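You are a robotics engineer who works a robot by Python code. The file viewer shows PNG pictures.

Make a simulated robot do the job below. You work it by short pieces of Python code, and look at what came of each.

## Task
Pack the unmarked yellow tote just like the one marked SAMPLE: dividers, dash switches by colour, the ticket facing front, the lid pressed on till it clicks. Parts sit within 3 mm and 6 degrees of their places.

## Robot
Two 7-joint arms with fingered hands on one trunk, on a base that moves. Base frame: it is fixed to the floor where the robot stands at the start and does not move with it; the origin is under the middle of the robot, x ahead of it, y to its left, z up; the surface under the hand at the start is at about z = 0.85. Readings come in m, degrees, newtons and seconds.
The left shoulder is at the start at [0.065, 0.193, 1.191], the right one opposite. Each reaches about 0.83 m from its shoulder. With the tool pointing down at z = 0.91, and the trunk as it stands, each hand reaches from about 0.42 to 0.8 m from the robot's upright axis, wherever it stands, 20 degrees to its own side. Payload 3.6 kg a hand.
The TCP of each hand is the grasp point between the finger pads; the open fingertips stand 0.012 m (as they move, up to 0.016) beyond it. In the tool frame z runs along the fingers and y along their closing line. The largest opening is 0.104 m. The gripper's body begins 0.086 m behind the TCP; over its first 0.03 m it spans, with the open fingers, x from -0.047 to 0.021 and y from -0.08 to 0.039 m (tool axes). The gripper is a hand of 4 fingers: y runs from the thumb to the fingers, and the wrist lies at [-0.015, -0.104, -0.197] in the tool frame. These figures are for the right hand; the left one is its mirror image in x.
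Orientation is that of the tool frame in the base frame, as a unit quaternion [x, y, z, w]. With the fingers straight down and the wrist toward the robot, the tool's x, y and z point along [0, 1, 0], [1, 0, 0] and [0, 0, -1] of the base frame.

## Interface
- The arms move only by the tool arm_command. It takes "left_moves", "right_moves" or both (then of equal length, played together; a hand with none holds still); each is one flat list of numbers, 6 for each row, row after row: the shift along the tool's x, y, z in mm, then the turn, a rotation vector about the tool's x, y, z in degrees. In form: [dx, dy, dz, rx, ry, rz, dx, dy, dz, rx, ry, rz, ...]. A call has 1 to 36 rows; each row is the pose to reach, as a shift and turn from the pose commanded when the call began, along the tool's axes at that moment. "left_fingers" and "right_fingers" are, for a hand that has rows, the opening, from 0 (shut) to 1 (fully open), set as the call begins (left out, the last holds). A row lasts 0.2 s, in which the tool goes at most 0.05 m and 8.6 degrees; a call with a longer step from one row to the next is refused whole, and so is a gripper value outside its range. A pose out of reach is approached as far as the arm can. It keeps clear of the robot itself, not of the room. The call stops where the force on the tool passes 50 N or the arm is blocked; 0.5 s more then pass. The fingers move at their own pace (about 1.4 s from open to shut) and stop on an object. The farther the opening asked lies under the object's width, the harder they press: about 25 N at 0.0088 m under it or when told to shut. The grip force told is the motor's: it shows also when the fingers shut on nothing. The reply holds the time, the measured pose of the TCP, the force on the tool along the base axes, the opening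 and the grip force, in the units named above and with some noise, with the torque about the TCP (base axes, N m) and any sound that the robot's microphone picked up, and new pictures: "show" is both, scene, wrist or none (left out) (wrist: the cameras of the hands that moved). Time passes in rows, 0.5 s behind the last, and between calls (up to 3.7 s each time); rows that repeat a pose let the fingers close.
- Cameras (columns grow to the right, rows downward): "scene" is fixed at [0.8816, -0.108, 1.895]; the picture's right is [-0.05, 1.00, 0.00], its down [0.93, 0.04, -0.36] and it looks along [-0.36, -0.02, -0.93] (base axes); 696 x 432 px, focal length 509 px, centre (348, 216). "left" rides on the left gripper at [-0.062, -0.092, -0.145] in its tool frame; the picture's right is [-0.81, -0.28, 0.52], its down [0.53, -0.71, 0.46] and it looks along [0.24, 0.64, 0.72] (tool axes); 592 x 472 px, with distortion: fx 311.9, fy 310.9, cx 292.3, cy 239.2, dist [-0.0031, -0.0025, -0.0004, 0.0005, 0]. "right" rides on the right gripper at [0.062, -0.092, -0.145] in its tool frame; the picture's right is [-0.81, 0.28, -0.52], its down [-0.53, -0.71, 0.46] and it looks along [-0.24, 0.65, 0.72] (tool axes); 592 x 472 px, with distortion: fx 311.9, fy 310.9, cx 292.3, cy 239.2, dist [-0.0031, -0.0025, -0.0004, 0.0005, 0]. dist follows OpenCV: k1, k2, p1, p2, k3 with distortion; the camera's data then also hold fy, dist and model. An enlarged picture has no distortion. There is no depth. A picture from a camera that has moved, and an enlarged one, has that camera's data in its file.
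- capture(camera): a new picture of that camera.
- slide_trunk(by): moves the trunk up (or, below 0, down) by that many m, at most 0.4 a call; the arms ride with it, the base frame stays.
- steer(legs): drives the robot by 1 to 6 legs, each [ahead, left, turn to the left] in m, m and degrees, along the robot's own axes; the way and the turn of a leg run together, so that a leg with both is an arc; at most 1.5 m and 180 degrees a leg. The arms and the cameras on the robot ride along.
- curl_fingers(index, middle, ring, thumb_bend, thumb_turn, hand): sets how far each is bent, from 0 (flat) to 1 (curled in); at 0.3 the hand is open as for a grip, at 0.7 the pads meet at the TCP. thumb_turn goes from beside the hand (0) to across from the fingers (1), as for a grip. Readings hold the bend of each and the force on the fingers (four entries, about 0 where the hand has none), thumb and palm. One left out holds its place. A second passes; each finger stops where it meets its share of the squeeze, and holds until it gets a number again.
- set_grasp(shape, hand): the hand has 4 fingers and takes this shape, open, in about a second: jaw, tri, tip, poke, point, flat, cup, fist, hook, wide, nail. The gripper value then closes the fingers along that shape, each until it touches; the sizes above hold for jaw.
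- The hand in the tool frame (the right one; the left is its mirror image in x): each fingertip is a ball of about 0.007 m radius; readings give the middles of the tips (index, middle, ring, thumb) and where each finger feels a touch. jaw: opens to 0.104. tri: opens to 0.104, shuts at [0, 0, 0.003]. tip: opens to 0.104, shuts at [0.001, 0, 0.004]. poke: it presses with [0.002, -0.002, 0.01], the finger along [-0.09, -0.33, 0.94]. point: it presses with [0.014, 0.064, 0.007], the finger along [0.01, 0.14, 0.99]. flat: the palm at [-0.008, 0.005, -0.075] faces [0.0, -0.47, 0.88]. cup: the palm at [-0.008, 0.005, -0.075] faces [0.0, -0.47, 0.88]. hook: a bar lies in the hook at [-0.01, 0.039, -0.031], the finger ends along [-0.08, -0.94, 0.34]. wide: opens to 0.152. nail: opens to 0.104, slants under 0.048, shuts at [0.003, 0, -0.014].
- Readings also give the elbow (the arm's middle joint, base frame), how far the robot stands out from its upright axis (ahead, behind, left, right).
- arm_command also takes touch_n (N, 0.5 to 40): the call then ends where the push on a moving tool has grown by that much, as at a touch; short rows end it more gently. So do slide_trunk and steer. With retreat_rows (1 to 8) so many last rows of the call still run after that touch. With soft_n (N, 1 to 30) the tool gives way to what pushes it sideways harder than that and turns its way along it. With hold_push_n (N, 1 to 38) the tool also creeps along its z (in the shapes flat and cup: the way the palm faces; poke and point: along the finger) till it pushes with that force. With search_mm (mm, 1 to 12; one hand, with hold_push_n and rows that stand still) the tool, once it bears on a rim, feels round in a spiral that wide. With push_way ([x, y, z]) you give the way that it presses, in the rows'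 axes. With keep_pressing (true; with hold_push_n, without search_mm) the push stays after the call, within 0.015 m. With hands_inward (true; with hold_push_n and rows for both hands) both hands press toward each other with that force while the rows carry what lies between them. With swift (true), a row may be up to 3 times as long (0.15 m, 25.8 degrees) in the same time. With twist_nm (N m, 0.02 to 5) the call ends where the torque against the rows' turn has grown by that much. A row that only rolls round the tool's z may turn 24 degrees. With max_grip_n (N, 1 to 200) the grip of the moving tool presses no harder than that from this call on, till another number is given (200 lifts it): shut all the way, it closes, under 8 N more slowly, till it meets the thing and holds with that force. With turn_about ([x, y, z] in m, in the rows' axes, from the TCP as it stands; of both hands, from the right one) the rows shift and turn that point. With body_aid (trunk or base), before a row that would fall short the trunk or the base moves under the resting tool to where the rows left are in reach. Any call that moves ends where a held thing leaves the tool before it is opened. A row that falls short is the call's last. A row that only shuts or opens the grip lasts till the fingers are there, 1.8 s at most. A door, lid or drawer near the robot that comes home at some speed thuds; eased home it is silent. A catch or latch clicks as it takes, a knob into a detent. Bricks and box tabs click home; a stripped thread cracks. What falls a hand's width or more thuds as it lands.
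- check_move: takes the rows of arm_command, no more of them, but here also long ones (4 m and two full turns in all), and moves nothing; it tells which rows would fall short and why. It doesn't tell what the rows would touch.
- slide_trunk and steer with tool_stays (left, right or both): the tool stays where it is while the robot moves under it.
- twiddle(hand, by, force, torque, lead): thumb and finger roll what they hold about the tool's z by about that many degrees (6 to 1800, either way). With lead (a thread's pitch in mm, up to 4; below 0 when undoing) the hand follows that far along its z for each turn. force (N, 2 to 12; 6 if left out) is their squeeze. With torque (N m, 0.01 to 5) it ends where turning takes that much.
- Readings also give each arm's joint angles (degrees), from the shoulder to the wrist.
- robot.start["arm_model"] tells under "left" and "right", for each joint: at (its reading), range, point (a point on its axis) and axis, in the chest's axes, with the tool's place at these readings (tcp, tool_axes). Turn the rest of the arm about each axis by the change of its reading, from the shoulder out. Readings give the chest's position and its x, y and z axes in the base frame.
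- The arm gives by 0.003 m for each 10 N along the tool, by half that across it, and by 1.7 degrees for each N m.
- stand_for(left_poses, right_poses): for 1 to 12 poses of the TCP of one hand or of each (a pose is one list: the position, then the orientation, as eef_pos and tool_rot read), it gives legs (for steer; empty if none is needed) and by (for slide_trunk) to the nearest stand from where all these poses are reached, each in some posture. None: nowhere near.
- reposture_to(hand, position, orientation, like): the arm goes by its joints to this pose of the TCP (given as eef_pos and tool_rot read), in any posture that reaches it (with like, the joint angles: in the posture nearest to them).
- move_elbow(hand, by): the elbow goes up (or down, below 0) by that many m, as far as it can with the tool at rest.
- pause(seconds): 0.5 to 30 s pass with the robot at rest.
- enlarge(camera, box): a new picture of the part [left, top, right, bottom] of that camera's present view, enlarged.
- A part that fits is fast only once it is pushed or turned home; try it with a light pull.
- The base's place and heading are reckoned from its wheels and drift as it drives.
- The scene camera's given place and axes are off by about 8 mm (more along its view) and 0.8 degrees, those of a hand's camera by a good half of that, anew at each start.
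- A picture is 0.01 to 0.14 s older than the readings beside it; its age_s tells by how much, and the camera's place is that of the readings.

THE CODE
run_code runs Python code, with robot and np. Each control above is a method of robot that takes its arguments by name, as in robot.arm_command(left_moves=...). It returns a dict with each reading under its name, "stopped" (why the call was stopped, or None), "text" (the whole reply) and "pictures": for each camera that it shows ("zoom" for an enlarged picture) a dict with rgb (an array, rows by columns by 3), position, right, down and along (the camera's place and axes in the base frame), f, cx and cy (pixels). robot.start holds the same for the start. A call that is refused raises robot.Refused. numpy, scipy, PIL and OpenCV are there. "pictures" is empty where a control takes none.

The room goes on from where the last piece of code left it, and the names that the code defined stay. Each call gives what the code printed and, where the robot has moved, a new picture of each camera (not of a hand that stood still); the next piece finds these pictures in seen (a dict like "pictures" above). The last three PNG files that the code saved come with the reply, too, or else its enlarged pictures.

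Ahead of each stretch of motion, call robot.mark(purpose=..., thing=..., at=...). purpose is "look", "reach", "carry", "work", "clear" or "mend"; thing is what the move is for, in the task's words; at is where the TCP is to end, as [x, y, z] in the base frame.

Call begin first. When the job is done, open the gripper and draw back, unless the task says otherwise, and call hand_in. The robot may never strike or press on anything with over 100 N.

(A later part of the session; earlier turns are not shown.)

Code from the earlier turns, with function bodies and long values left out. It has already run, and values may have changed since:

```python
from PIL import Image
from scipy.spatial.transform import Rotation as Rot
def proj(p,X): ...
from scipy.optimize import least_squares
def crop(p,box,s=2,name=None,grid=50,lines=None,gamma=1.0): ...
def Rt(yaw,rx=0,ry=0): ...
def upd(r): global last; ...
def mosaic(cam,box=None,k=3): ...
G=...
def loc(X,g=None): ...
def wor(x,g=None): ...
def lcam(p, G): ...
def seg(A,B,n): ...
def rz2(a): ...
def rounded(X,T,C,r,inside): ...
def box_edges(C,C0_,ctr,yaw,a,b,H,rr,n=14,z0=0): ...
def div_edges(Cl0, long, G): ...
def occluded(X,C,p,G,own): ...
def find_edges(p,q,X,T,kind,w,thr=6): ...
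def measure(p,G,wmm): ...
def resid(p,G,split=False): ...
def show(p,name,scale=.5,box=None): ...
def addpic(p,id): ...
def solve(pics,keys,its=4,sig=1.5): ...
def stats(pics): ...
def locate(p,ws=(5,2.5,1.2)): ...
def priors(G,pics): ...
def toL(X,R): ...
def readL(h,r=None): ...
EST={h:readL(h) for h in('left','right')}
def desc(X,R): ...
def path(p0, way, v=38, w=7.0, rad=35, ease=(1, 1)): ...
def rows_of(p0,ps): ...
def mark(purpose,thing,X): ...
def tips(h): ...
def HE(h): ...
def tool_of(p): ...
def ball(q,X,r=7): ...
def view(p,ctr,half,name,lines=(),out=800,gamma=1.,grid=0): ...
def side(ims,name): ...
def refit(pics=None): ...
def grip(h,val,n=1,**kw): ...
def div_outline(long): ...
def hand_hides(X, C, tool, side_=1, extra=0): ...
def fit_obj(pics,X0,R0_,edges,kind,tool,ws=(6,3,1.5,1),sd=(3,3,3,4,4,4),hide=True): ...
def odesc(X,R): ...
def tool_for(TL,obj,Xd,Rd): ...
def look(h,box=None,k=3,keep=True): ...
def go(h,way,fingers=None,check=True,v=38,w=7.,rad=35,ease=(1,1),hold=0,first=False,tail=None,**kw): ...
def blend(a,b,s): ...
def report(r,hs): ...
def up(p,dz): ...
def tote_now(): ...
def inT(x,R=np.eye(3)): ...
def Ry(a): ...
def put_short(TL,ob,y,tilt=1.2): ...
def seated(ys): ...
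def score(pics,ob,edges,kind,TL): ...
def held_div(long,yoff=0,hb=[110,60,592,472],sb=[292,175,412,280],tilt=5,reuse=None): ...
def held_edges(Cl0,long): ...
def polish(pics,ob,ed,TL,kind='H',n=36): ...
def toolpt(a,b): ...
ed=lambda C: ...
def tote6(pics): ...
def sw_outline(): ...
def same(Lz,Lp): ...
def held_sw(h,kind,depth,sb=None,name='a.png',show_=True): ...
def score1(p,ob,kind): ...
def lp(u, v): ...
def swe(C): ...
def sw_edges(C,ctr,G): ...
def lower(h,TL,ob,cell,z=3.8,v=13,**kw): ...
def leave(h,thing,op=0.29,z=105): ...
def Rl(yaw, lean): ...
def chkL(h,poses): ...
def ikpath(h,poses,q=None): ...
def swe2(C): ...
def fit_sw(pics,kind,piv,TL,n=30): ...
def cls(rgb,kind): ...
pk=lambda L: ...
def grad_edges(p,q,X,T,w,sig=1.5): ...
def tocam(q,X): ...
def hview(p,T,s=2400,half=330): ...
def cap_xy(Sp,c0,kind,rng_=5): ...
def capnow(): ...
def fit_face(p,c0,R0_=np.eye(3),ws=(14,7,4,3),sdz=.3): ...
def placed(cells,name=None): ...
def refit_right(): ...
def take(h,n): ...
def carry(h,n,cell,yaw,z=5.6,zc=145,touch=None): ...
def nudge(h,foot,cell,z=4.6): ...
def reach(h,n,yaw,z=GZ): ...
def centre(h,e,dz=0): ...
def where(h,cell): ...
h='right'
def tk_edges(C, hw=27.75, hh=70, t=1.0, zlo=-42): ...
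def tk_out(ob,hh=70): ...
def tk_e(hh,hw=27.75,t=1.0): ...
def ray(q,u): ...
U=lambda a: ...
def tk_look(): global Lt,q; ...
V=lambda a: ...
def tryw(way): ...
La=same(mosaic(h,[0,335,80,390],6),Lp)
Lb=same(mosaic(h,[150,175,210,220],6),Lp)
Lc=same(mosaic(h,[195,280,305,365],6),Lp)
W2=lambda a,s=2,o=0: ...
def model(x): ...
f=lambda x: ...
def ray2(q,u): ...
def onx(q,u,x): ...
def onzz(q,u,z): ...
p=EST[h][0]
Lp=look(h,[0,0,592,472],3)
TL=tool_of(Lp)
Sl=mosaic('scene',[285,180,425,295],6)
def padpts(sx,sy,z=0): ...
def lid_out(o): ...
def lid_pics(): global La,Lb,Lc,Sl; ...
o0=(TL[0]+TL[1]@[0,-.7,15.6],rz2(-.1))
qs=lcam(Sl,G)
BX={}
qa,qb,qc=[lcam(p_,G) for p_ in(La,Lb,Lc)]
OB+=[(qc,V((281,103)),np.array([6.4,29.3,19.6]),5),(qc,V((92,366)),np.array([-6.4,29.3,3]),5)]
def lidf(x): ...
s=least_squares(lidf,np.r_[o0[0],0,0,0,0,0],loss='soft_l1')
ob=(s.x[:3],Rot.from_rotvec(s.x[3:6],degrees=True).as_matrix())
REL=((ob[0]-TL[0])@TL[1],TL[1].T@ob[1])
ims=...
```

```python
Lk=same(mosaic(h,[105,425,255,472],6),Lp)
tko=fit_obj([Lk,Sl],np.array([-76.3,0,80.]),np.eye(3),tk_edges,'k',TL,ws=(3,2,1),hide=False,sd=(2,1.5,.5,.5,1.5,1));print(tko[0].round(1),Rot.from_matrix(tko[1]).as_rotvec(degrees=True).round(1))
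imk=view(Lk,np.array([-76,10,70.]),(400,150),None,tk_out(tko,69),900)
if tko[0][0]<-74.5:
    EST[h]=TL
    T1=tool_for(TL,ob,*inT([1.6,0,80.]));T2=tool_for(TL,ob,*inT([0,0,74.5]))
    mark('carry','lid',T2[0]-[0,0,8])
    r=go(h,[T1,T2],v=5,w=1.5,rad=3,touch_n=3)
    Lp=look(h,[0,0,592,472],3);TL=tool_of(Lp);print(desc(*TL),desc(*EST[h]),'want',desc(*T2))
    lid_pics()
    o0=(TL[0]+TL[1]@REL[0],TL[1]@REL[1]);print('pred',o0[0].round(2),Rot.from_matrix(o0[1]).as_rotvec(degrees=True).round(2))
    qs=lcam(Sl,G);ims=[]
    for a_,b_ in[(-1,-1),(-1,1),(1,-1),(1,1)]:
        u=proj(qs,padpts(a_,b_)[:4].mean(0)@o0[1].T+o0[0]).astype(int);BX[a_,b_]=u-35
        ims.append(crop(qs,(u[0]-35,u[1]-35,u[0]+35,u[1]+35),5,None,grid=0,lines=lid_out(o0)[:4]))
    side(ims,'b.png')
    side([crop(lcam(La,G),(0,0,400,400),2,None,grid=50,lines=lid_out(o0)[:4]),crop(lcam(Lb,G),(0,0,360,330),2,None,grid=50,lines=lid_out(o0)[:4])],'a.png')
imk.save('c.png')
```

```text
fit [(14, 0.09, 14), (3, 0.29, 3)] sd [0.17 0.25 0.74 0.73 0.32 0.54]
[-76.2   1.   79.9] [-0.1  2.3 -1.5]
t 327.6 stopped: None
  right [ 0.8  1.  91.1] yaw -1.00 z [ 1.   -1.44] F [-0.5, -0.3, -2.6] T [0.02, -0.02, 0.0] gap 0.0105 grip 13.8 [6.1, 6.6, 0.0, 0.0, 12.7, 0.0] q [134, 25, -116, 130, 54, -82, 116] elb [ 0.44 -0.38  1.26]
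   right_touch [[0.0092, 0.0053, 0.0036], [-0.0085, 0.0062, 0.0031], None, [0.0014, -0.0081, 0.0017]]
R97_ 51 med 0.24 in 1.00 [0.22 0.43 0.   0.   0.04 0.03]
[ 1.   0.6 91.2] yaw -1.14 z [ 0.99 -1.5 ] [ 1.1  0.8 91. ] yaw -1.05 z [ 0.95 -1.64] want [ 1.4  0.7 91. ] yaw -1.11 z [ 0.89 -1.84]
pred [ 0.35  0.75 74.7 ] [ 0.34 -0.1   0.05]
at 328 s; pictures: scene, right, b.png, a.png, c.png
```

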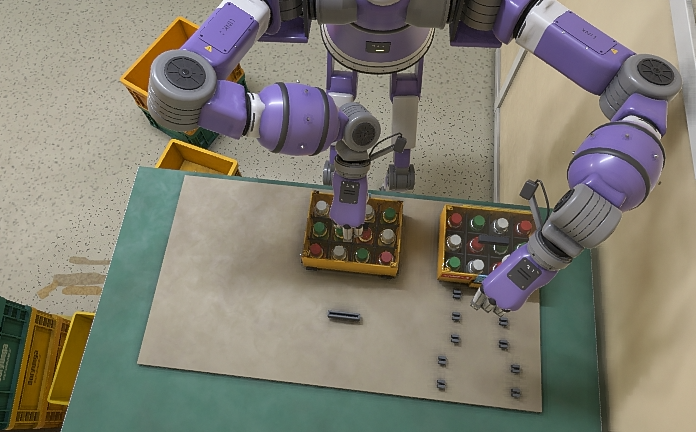

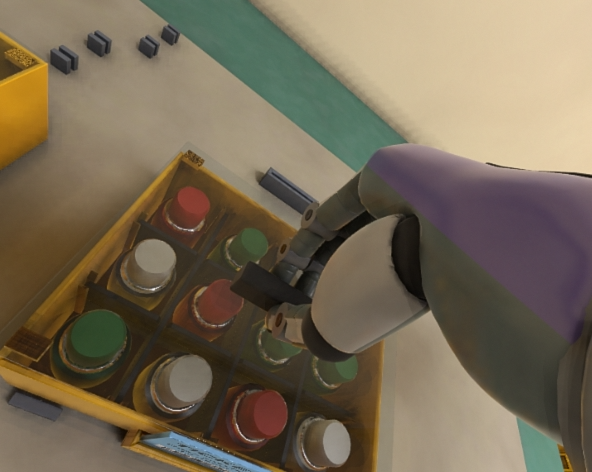

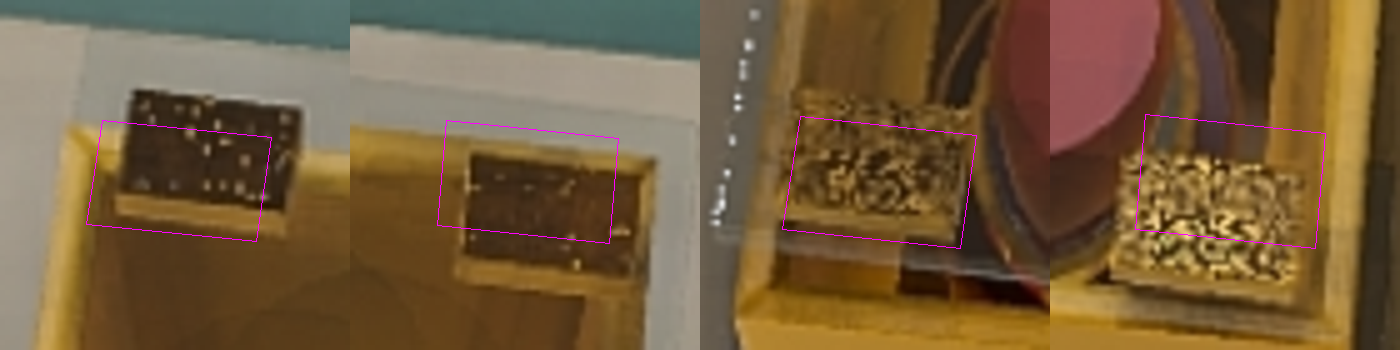

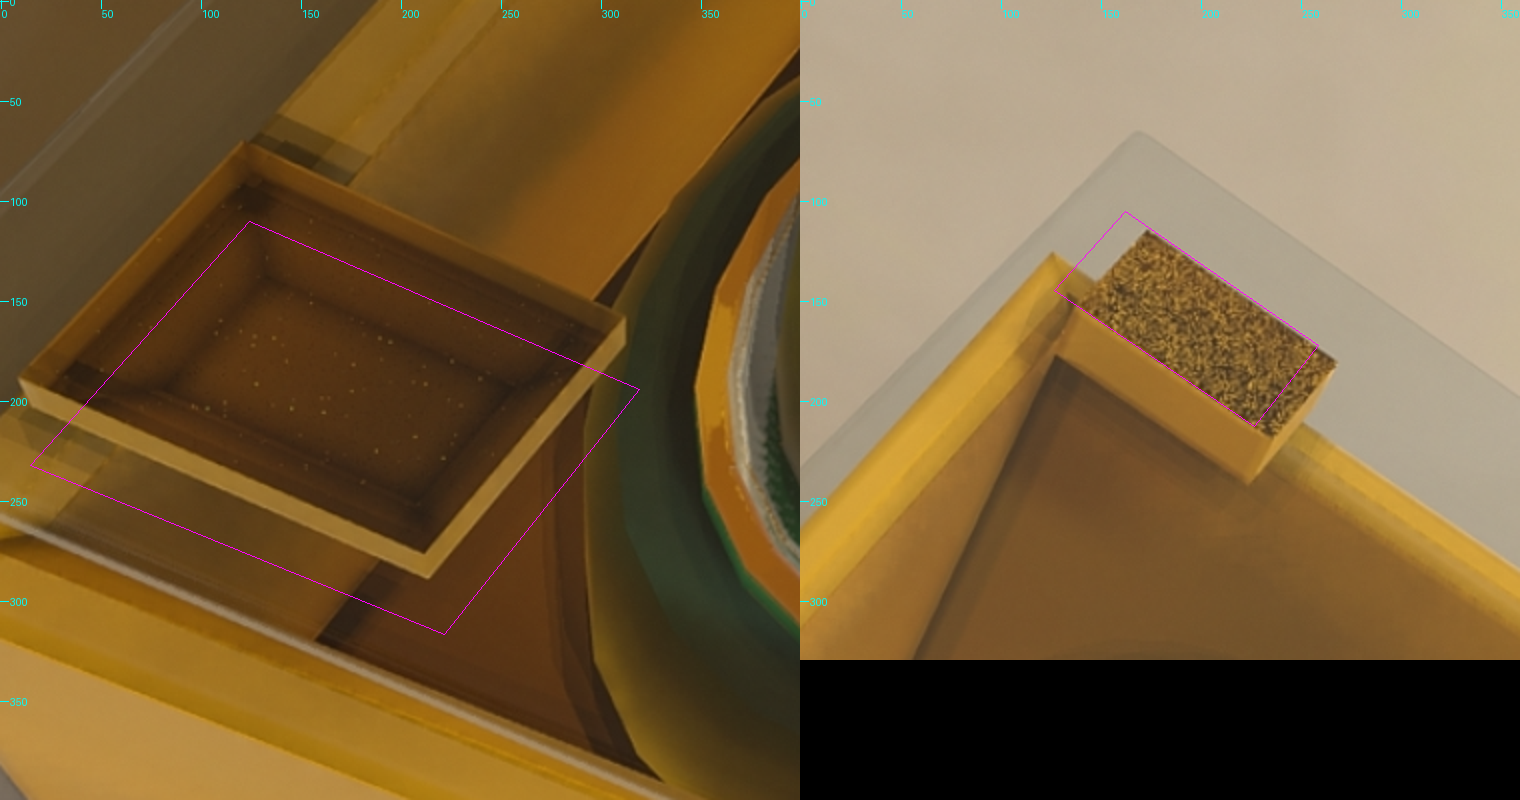

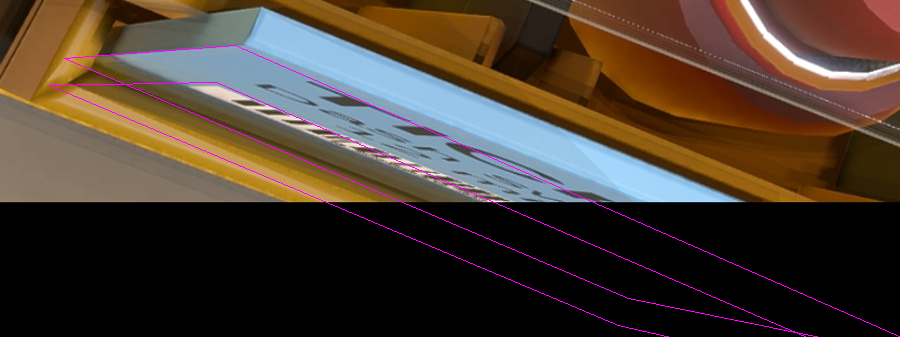

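```python
def lid_fit(A,Ab,B,Bb,S):
    global OB,ob,REL
    qa,qb,qs=[lcam(p_,G) for p_ in(La,Lb,Sl)];OB=[]
    for a_,X_ in zip(A,padpts(-1,1)): OB.append((qa,W2(a_),X_,1.5))
    for a_,X_ in zip(Ab,padpts(-1,1,-4)[2:]): OB.append((qa,W2(a_),X_,3))
    for a_,X_ in zip(B,padpts(1,1)): OB.append((qb,W2(a_,2,800),X_,1.2))
    for a_,X_ in zip(Bb,padpts(1,1,-4)[2:]): OB.append((qb,W2(a_,2,800),X_,3))
    for k_,(key,pts) in enumerate(zip([(-1,-1),(-1,1),(1,-1),(1,1)],S)):
        for a_,X_ in zip(pts,padpts(*key)): OB.append((qs,W2(a_,5,350*k_)+BX[key],X_,.7))
    def lidf(x):
        Ro=Rot.from_rotvec(x[3:6],degrees=True).as_matrix()
        return np.r_[np.concatenate([(proj(q_,x[:3]+Ro@X_)-u-(x[6:8] if q_ is qs else 0))/s_ for q_,u,X_,s_ in OB]),x[6:8]/.6,((x[:3]-TL[0])@TL[1]-REL[0])/[.8,.8,.4]]
    s=least_squares(lidf,np.r_[o0[0],0,0,0,0,0],loss='soft_l1');print(s.x.round(2),np.sqrt(np.diag(np.linalg.inv(s.jac.T@s.jac))).round(2),'res',np.median(abs(s.fun)).round(2),abs(s.fun).max().round(1))
    ob=(s.x[:3],Rot.from_rotvec(s.x[3:6],degrees=True).as_matrix());REL=((ob[0]-TL[0])@TL[1],TL[1].T@ob[1]);print('rel',REL[0].round(2))
lid_fit([(246,141),(626,316),(425,553),(17,378)],[(429,579),(30,406)],[(1147,229),(1337,362),(1272,438),(1078,307)],[(1251,485),(1055,355)],
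 [[(291,213),(118,196),(132,89),(305,105)],[(636,276),(461,258),(470,152),(646,170)],[(962,221),(781,202),(797,87),(974,105)],[(1296,286),(1114,268),(1124,153),(1306,171)]])
Lk=same(mosaic(h,[105,400,275,472],6),Lp)
crop(lcam(Lk,G),(0,0,1020,432),1.3,'a.png',grid=50,gamma=.8)
qk=lcam(Lk,G)
view(Sl,np.array([-76,0,75.]),(160,60),'b.png',[],1100)
```

```text
[ 0.3   1.16 74.56 -0.31  0.6  -1.19 -0.65 -0.6 ] [0.07 0.05 0.26 0.13 0.12 0.03 0.27 0.41] res 0.52 3.2
rel [ 0.98 -1.05 16.56]
at 328 s; pictures: a.png, b.png
```

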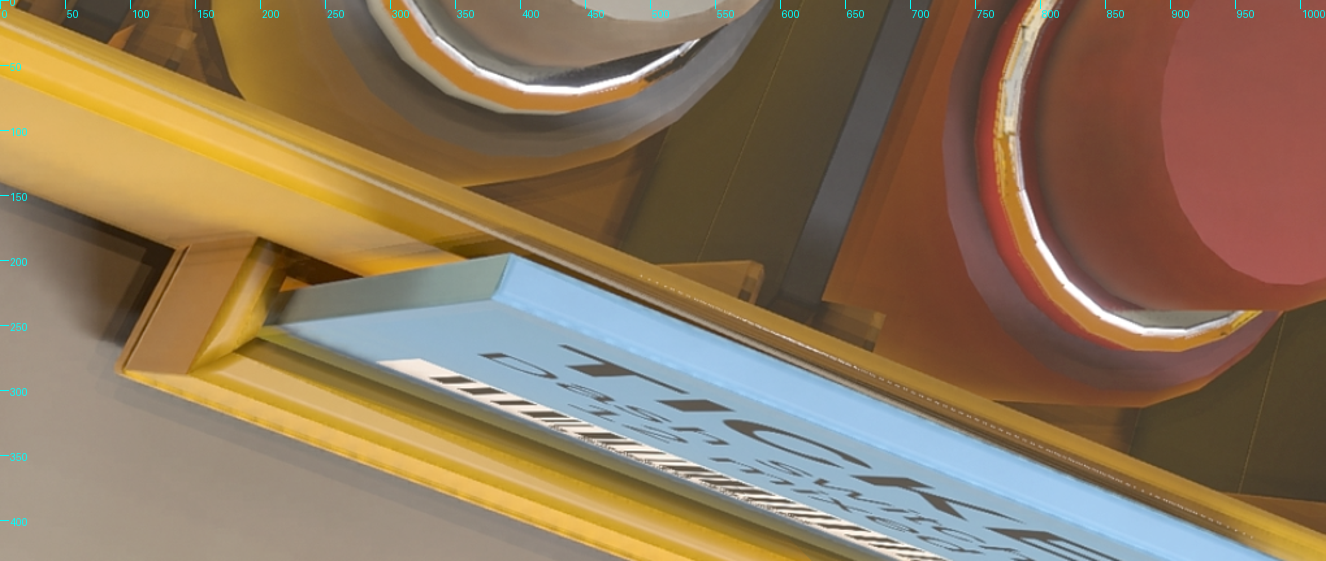

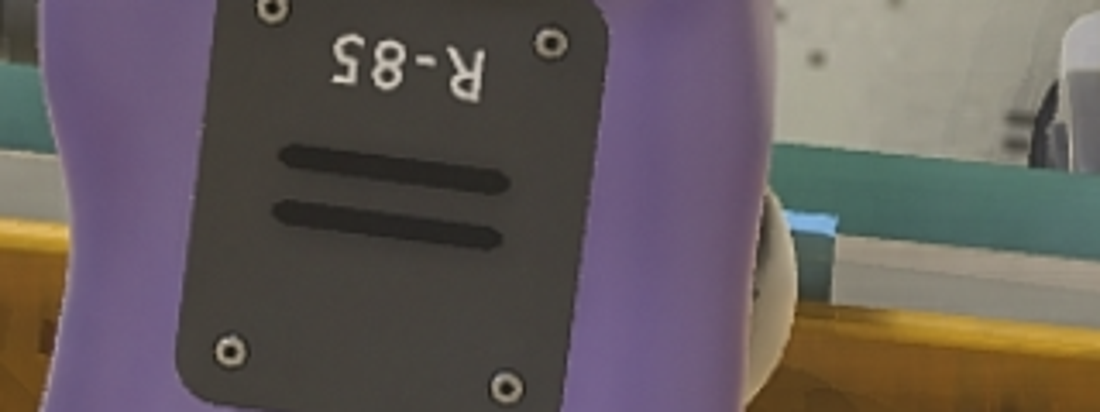

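```python
EST[h]=TL
T1=tool_for(TL,ob,*inT([0.1,0,74.]));T2=tool_for(TL,ob,*inT([0,0,65.5]))
mark('carry','lid',T2[0])
r=go(h,[T1,T2],v=2.5,w=.8,rad=1,touch_n=5)
def lid_show():
    global Lp,TL,o0,qs
    Lp=look(h,[0,0,592,472],3);TL=tool_of(Lp);print(desc(*TL),desc(*EST[h]))
    lid_pics()
    o0=(TL[0]+TL[1]@REL[0],TL[1]@REL[1]);print('pred',o0[0].round(2),Rot.from_matrix(o0[1]).as_rotvec(degrees=True).round(2))
    qs=lcam(Sl,G);ims=[];home=inT([0,0,G['H']])
    for a_,b_ in[(-1,-1),(-1,1),(1,-1),(1,1)]:
        u=proj(qs,padpts(a_,b_)[:4].mean(0)@home[1].T+home[0]).astype(int);BX[a_,b_]=u-35
        ims.append(crop(qs,(u[0]-35,u[1]-35,u[0]+35,u[1]+35),5,None,grid=0,lines=lid_out(home)[:4]))
    side(ims,'b.png')
    side([crop(lcam(La,G),(0,0,400,400),2,None,grid=50,lines=lid_out(home)[:4]),crop(lcam(Lb,G),(0,0,360,330),2,None,grid=50,lines=lid_out(home)[:4])],'a.png')
lid_show()
```

```text
t 329.4 stopped: None
  right [-0.5  0.9 83.5] yaw 0.22 z [ 1.51 -1.41] F [0.7, -0.8, 0.8] T [-0.02, -0.02, 0.05] gap 0.0106 grip 14.0 [6.3, 6.8, 0.0, 0.0, 13.2, 0.0] q [132, 25, -117, 130, 52, -81, 116] elb [ 0.44 -0.38  1.25]
   right_touch [[0.0091, 0.006, 0.0041], [-0.0077, 0.0058, 0.0022], None, [0.0013, -0.0087, 0.0024]]
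R98_ 56 med 0.26 in 1.00 [ 0.22  0.25  0.02  0.02  0.03 -0.03]
[ 1.6 -0.1 83. ] yaw 0.28 z [ 1.53 -1.44] [ 0.4  0.5 82.8] yaw 0.17 z [ 1.56 -1.28]
pred [ 0.98  0.46 66.4 ] [-0.29  0.09  0.23]
at 329 s; pictures: scene, right, b.png, a.png
```

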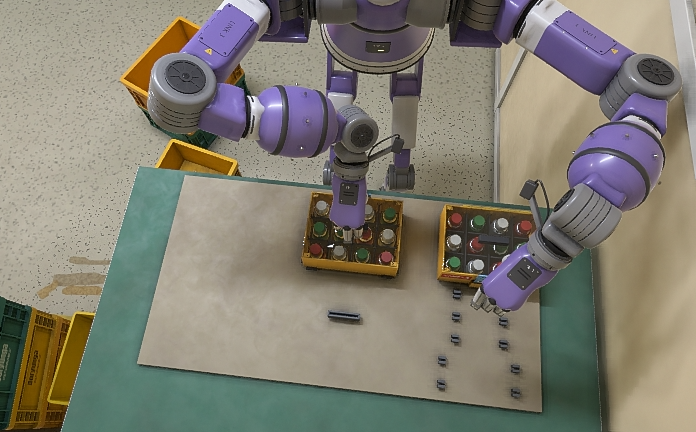

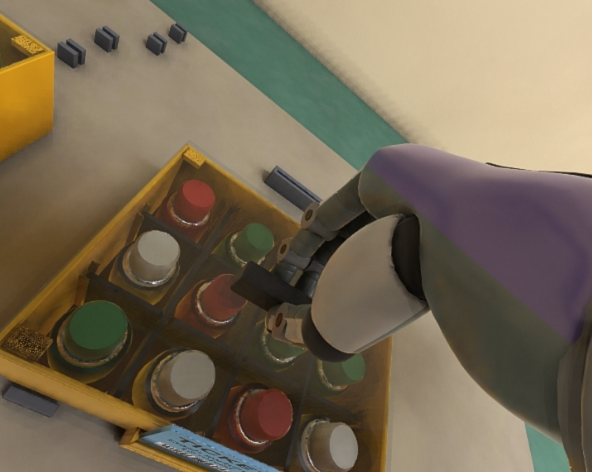

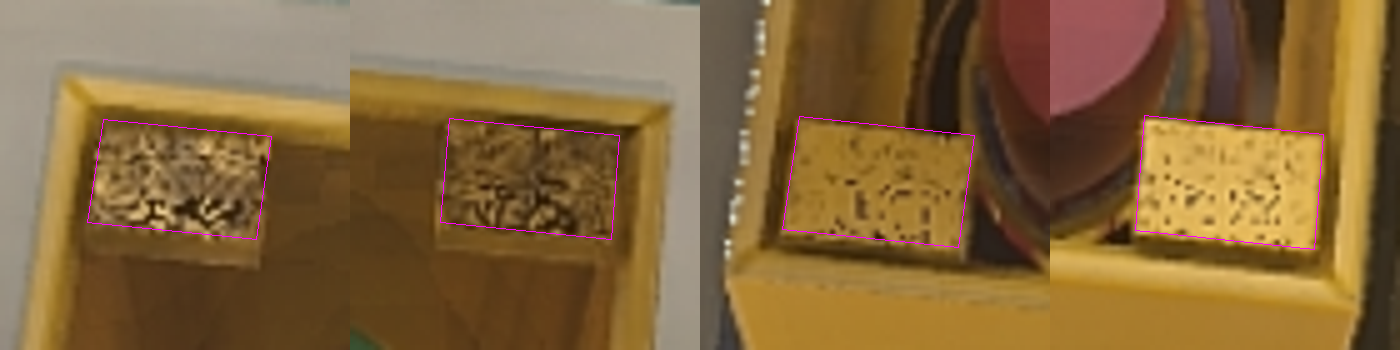

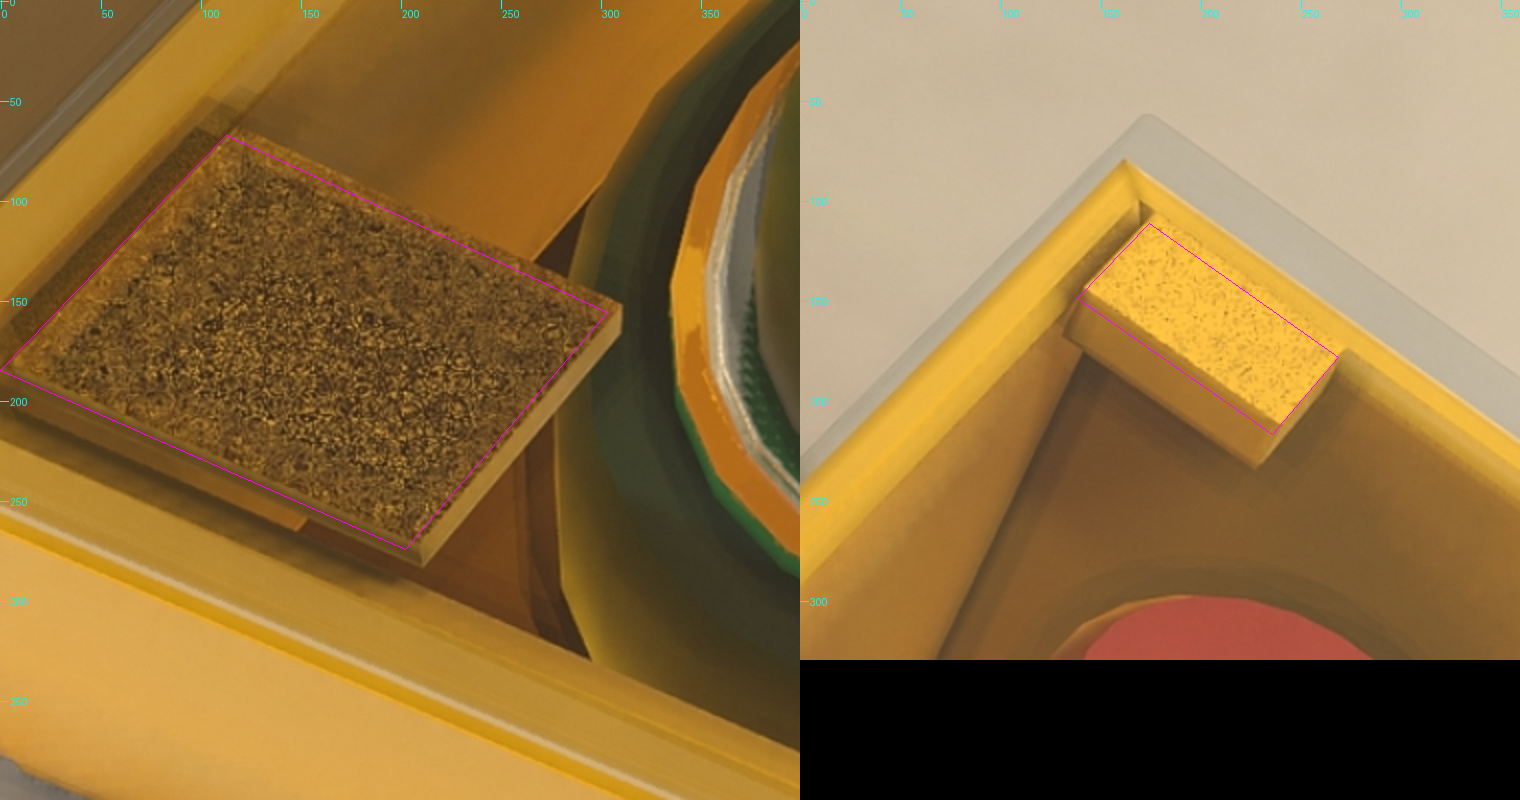

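```python
EST[h]=TL
mark('work','lid',TL[0]-[0,0,1])
pw=(TL[1].T@np.array([0,0,-1.])).round(4).tolist()
r=upd(robot.arm_command(right_moves=[0.]*6*8,hold_push_n=20,push_way=pw));report(r,[h]);tips(h);EST[h]=readL(h)
print(r['text'][:700])
lid_show()
```

```text
t 331.3 stopped: None
  right [ 1.7  1.1 82.1] yaw 0.22 z [ 1.9  -1.15] F [-2.5, -2.8, 20.7] T [0.02, 0.11, -0.02] gap 0.0118 grip 13.9 [7.2, 7.3, 0.1, 0.0, 20.6, 0.0] q [132, 25, -117, 130, 51, -81, 116] elb [ 0.44 -0.38  1.25]
   left_mean force [0.08, 0.05, 0.09]
   right_mean force [-1.41, -1.98, 14.9]
   right_touch [[0.0094, 0.0048, 0.003], [-0.0075, 0.0053, 0.0028], None, [0.0014, -0.0102, 0.0045]]
   heard snap
right tri [[9.4, 9.7, 3.2], [-8.2, 9.7, 2.9], [-25.1, -3.4, -65.5], [-0.6, -13.7, 2.4]] [0.68, 0.69, 1.0, 0.64, 1.0]
time_s: 331.3
left_eef_pos: [0.6754, 0.1216, 1.0597]
left_tool_rot: [0.918, 0.396, -0.003, 0.001]
left_force: [-0.7, -1.0, -0.1]
left_mean force: [0.08, 0.05, 0.09]
left_ft_torque: [0.01, 0.02, 0.01]
left_finger_gap: 0.0448
left_finger_force: 0.2
left_shape: tip
left_bend: [0.52, 0.93, 0.95, 0.51, 1.0]
left_finger forces: [0.1, 0.0, 0.0, 0.0, 0.1, 0.0]
left_fingertips: [[-0.0007, 0.0303, 0.0038], [0.0088, -0.0041, -0.0472], [0.0249, -0.0073, -0.0551], [0.0001, -0.0313, 0.003]]
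left_joint angles: [119.0, 53.4, -81.1, 88.6, 96.8, -64.3, -8.5]
left_elbow: [0.3651, 0.344, 1.2027]
right_eef_pos: [0.5277, -0.1149, 0.9419]
right_tool_rot: [0.728, 0.686, 0.004, 0.019]
right_force: [-2.5, -2.8, 20.7]
R99_ 56 med 0.27 in 1.00 [ 0.89 -1.06 -0.18 -0.   -0.01 -0.03]
[ 1.8  0.6 80.1] yaw 0.22 z [ 1.91 -1.29] [ 1.7  1.1 82.1] yaw 0.22 z [ 1.9  -1.15]
pred [ 1.29  1.16 63.49] [-0.13 -0.28  0.18]
at 331 s; pictures: scene, right, b.png, a.png
```

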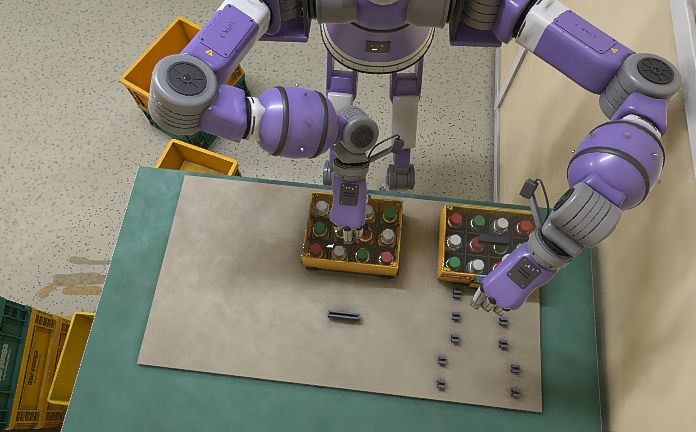

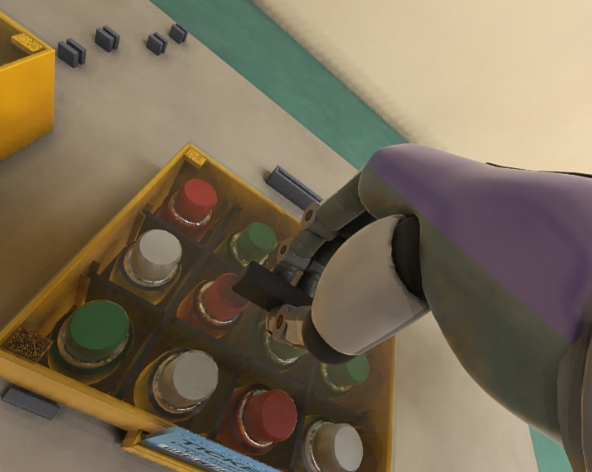

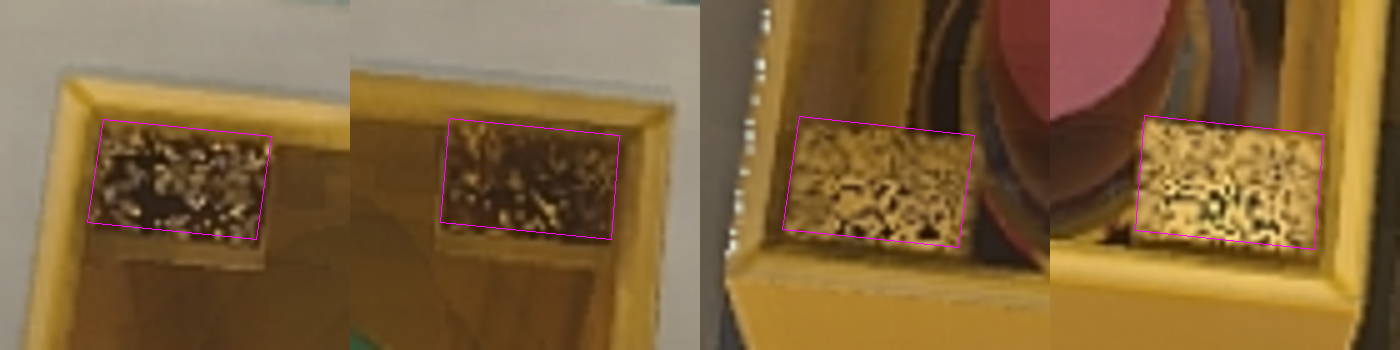

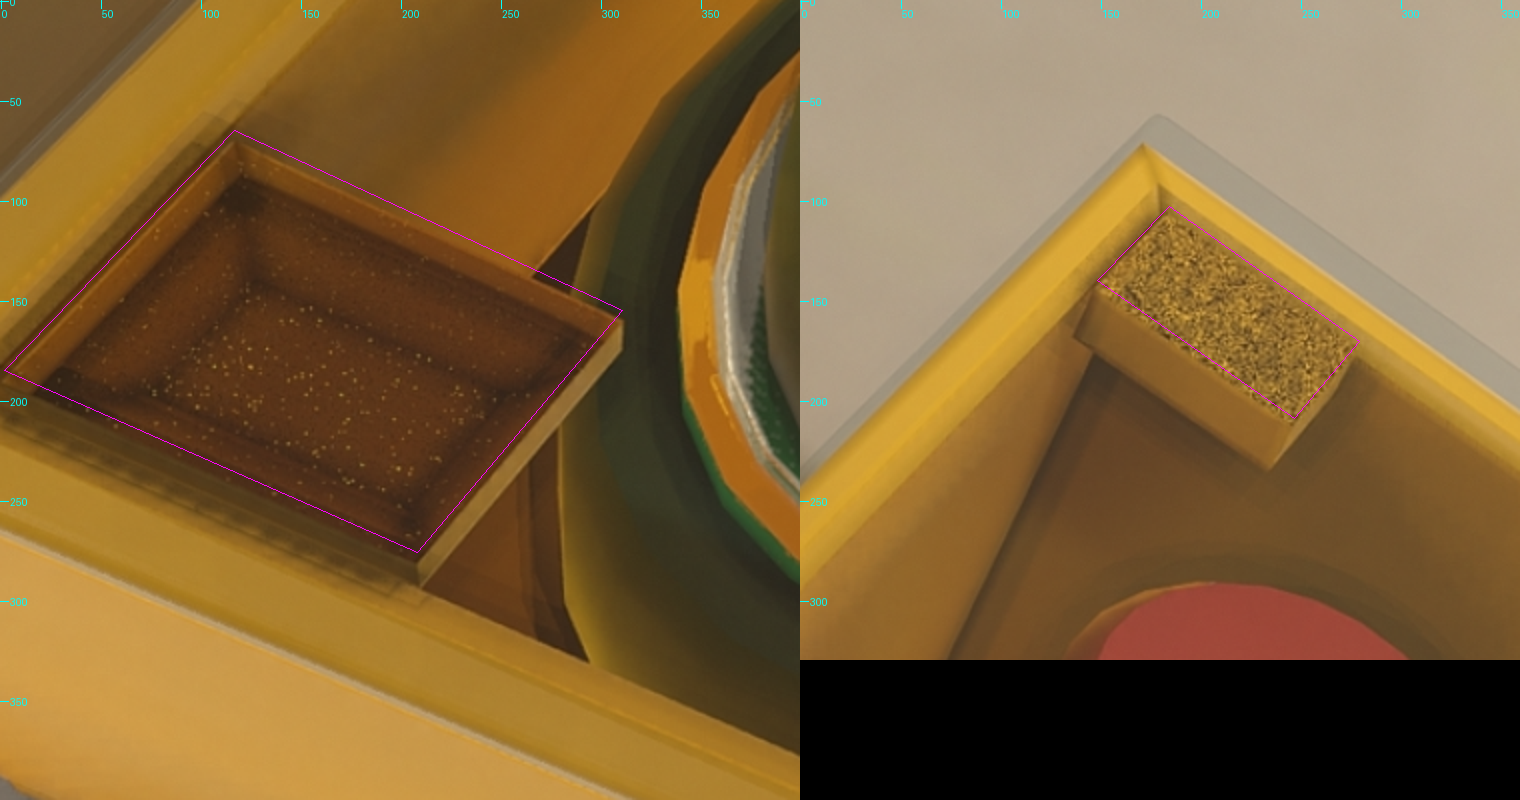

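```python
r=upd(robot.pause(seconds=0.5));report(r,[h])
```

```text
t 331.8 stopped: None
  right [ 1.7  1.1 82.1] yaw 0.22 z [ 1.9  -1.15] F [-2.9, -2.7, 19.3] T [0.03, 0.07, -0.03] gap 0.0118 grip 14.0 [7.4, 7.4, 0.0, 0.0, 20.0, 0.1] q [132, 25, -117, 130, 51, -81, 116] elb [ 0.44 -0.38  1.25]
   left_mean force [-0.37, 0.15, -0.02]
   right_mean force [-2.92, -2.92, 19.81]
   right_touch [[0.0095, 0.0047, 0.0036], [-0.0079, 0.0048, 0.0027], None, [0.0011, -0.01, 0.0034]]
at 332 s; pictures: scene
```

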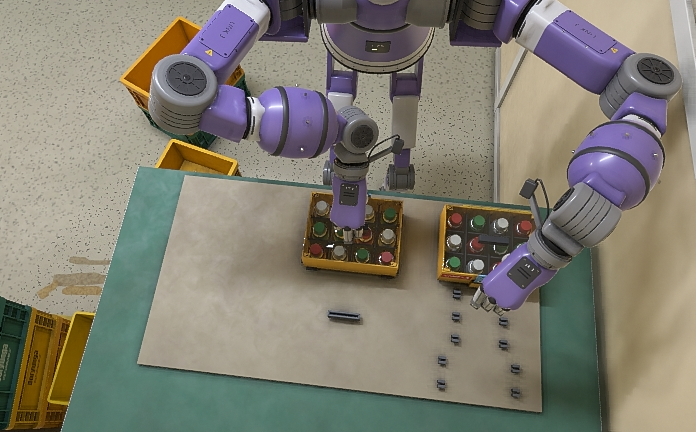

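```python
def shift(d,n=3,hold=2,**kw):
    v_=TL[1].T@np.array(d,float);rows=[]
    for s_ in list(np.linspace(0,1,n+1)[1:])+[1]*hold: rows+=list(v_*s_)+[0,0,0]
    r=upd(robot.arm_command(right_moves=[float(a_) for a_ in rows],**kw));report(r,[h]);return r
mark('work','lid',TL[0]+[0,0,3])
r=shift([-.3,-.3,6.3],n=4,hold=2)
fz=r['right_mean force'][2]
if fz>-2.5:
    r=shift([0,0,float(np.clip((fz+3.2)*.36,.5,2.))],n=2,hold=2)
lid_show()
```

```text
t 333.1 stopped: None
  right [ 1.6  1.5 80.7] yaw 0.22 z [ 1.75 -1.32] F [-0.6, -0.9, 7.5] T [0.01, 0.01, -0.06] gap 0.0118 grip 14.4 [6.8, 7.0, 0.0, 0.0, 14.3, 0.0] q [132, 25, -116, 130, 51, -81, 116] elb [ 0.44 -0.38  1.25]
   left_mean force [0.24, 0.27, -0.06]
   right_mean force [-0.94, -1.08, 6.97]
   right_touch [[0.0086, 0.0055, 0.0027], [-0.0085, 0.0049, 0.0028], None, [-0.0007, -0.0098, 0.002]]
t 334.0 stopped: None
  right [ 1.5  1.4 81.2] yaw 0.14 z [ 1.58 -1.33] F [-0.8, 0.0, 2.0] T [-0.03, 0.01, -0.02] gap 0.0111 grip 13.8 [6.4, 6.4, 0.1, 0.0, 12.9, 0.0] q [132, 25, -116, 130, 51, -81, 116] elb [ 0.44 -0.38  1.25]
   left_mean force [-0.17, 0.02, -0.85]
   right_mean force [0.1, -0.28, 2.77]
   right_touch [[0.0084, 0.005, 0.0035], [-0.0082, 0.005, 0.0031], None, [0.0002, -0.009, 0.0021]]
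R100_ 56 med 0.20 in 1.00 [ 0.36 -0.82  0.39 -0.06 -0.01 -0.02]
[ 1.7  0.2 81.3] yaw 0.21 z [ 1.55 -1.42] [ 1.7  1.1 82.1] yaw 0.22 z [ 1.9  -1.15]
pred [ 1.05  0.78 64.71] [-0.26  0.08  0.17]
at 334 s; pictures: scene, b.png, a.png
```

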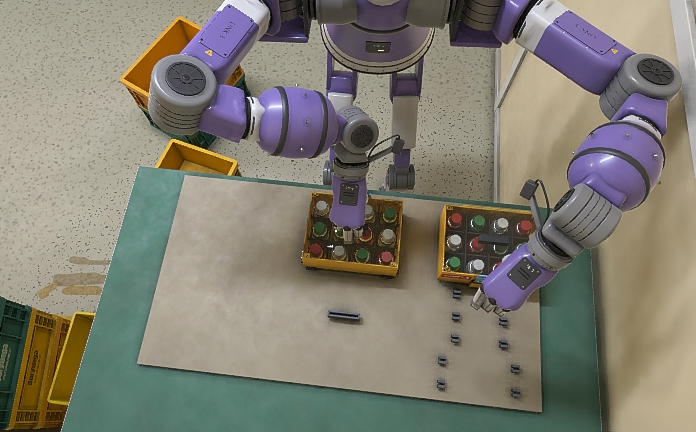

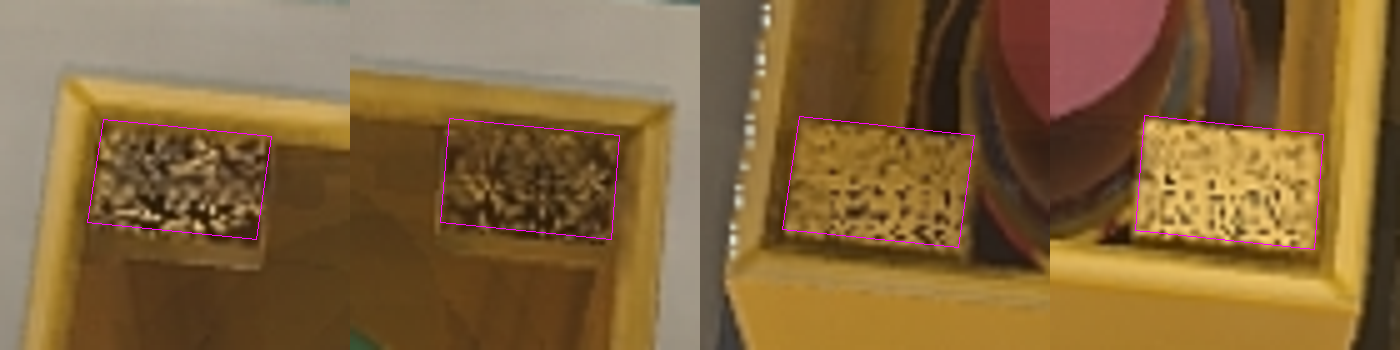

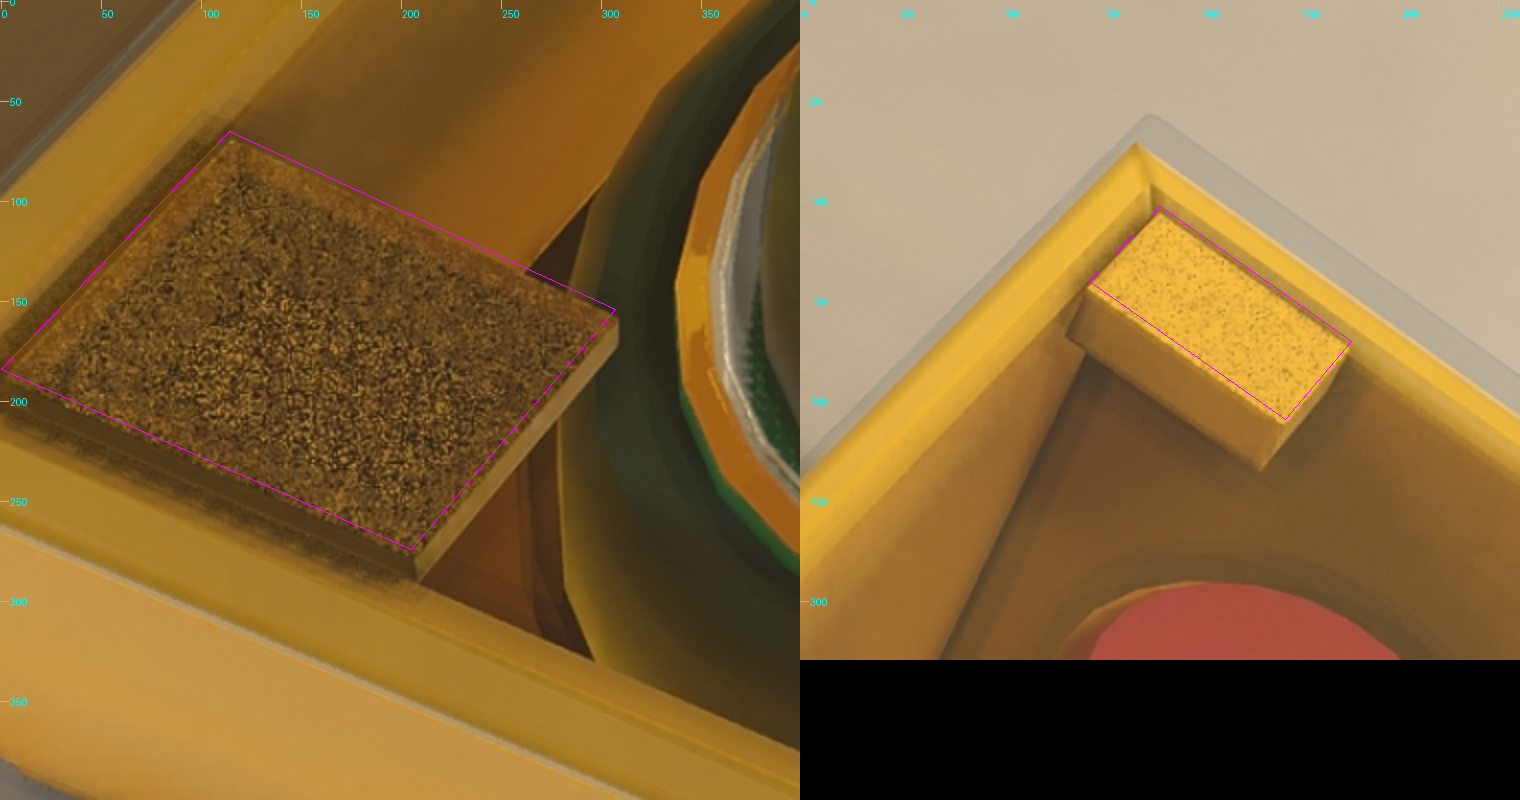

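```python
r=shift([0,0,2.6],n=2,hold=3)
lid_show()
```

```text
t 335.1 stopped: None
  right [ 0.6 -0.1 81.1] yaw 0.30 z [ 1.51 -1.57] F [-1.0, -0.1, -1.9] T [0.02, -0.04, -0.06] gap 0.0109 grip 14.0 [5.9, 5.9, 0.1, 0.0, 12.0, 0.1] q [132, 25, -116, 130, 52, -81, 115] elb [ 0.44 -0.38  1.25]
   left_mean force [-0.41, 0.27, 0.21]
   right_mean force [0.01, 0.55, -2.4]
   right_touch [[0.009, 0.0054, 0.0042], [-0.008, 0.0064, 0.003], None, [-0.0005, -0.0082, 0.0024]]
R101_ 56 med 0.18 in 1.00 [ 0.83 -1.39 -0.01 -0.04 -0.07 -0.07]
[ 1.6  0.2 81.9] yaw 0.24 z [ 1.46 -1.47] [ 1.7  1.1 82.1] yaw 0.22 z [ 1.9  -1.15]
pred [ 0.96  0.73 65.28] [-0.31  0.17  0.19]
at 335 s; pictures: scene, b.png, a.png
```

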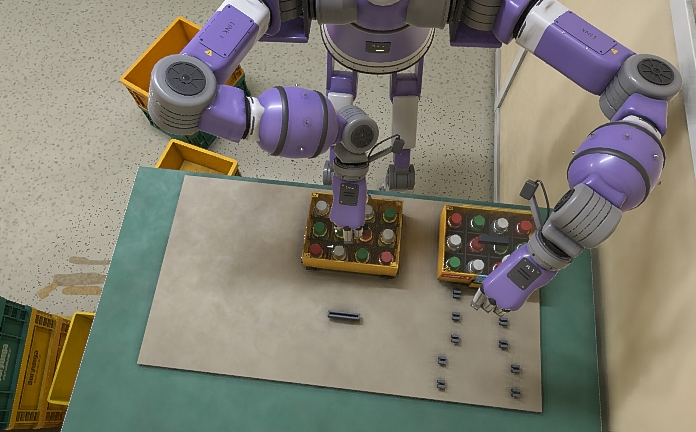

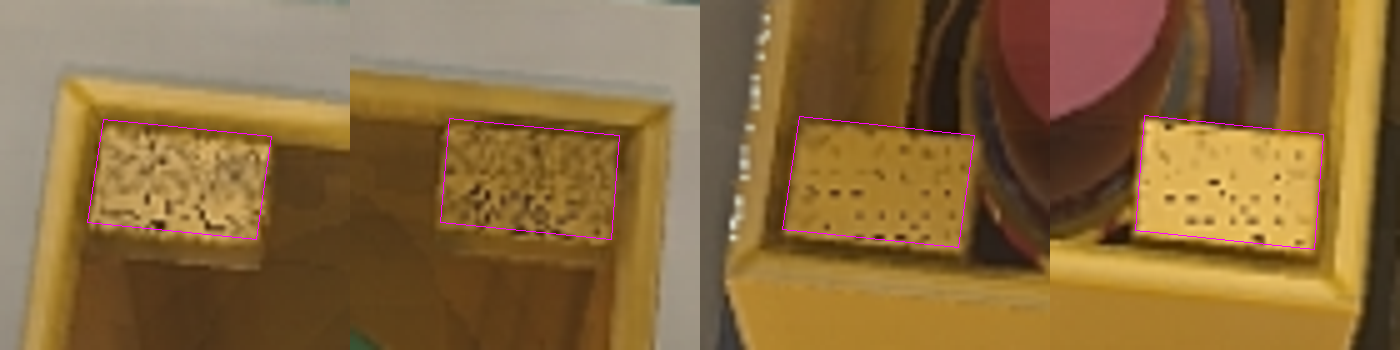

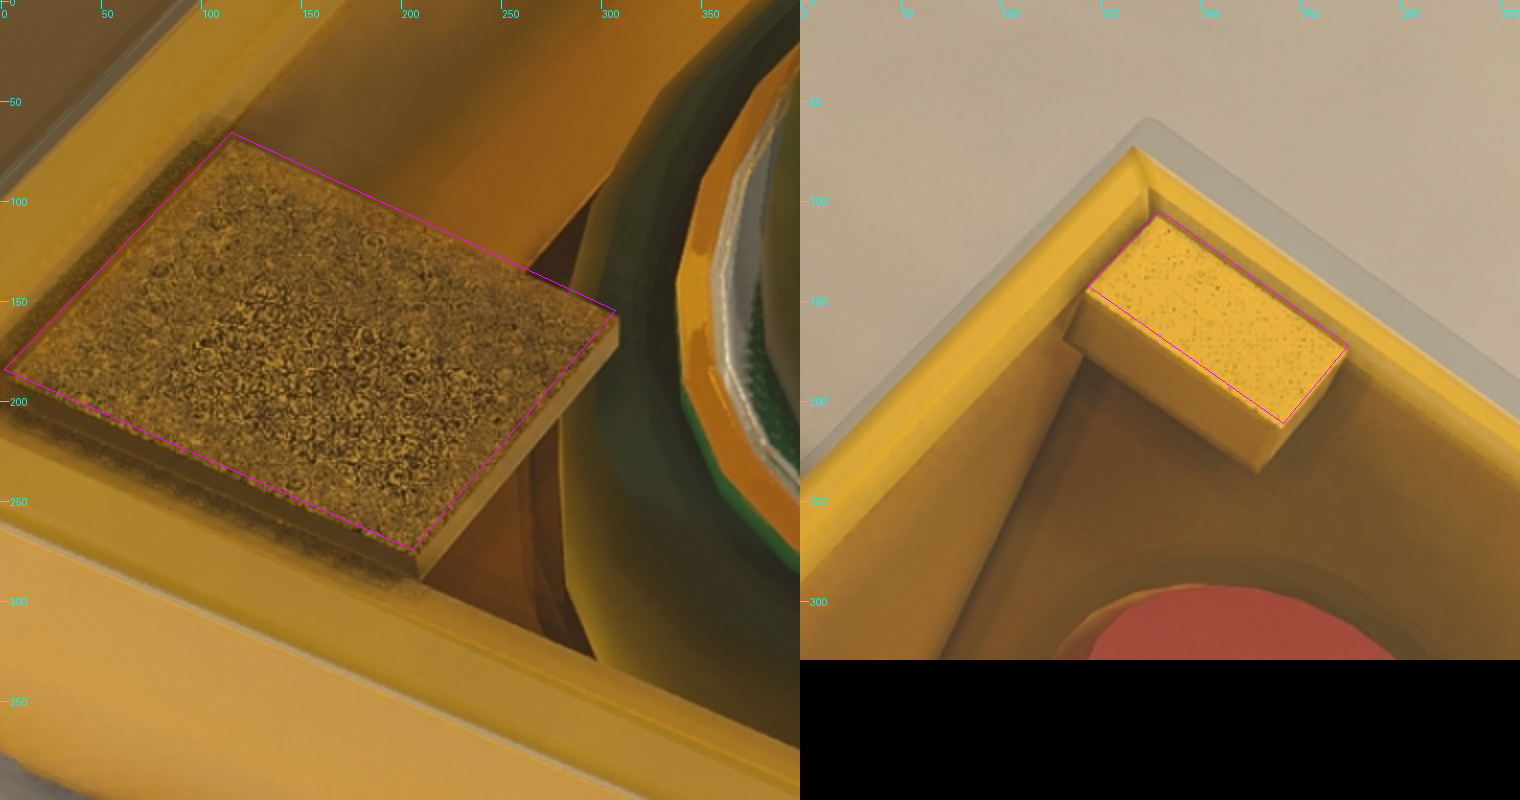

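```python
r=shift([0,0,1.0],n=1,hold=3)
lid_show()
```

```text
t 336.0 stopped: None
  right [ 0.6 -0.1 81.5] yaw 0.30 z [ 1.51 -1.57] F [0.3, 0.1, -4.7] T [0.01, 0.01, -0.01] gap 0.0108 grip 14.3 [5.6, 5.6, 0.0, 0.0, 11.7, 0.0] q [132, 25, -116, 130, 52, -82, 115] elb [ 0.44 -0.38  1.25]
   left_mean force [0.14, -0.12, -0.4]
   right_mean force [-0.25, 0.12, -4.49]
   right_touch [[0.0086, 0.0062, 0.0042], [-0.0084, 0.0056, 0.0035], None, [-0.0002, -0.0081, 0.0019]]
R102_ 56 med 0.23 in 1.00 [ 0.84 -1.39 -0.05 -0.05 -0.07 -0.07]
[ 1.6  0.2 82.2] yaw 0.24 z [ 1.45 -1.48] [ 1.7  1.1 82.1] yaw 0.22 z [ 1.9  -1.15]
pred [ 0.94  0.71 65.62] [-0.32  0.17  0.19]
at 336 s; pictures: scene, b.png, a.png
```

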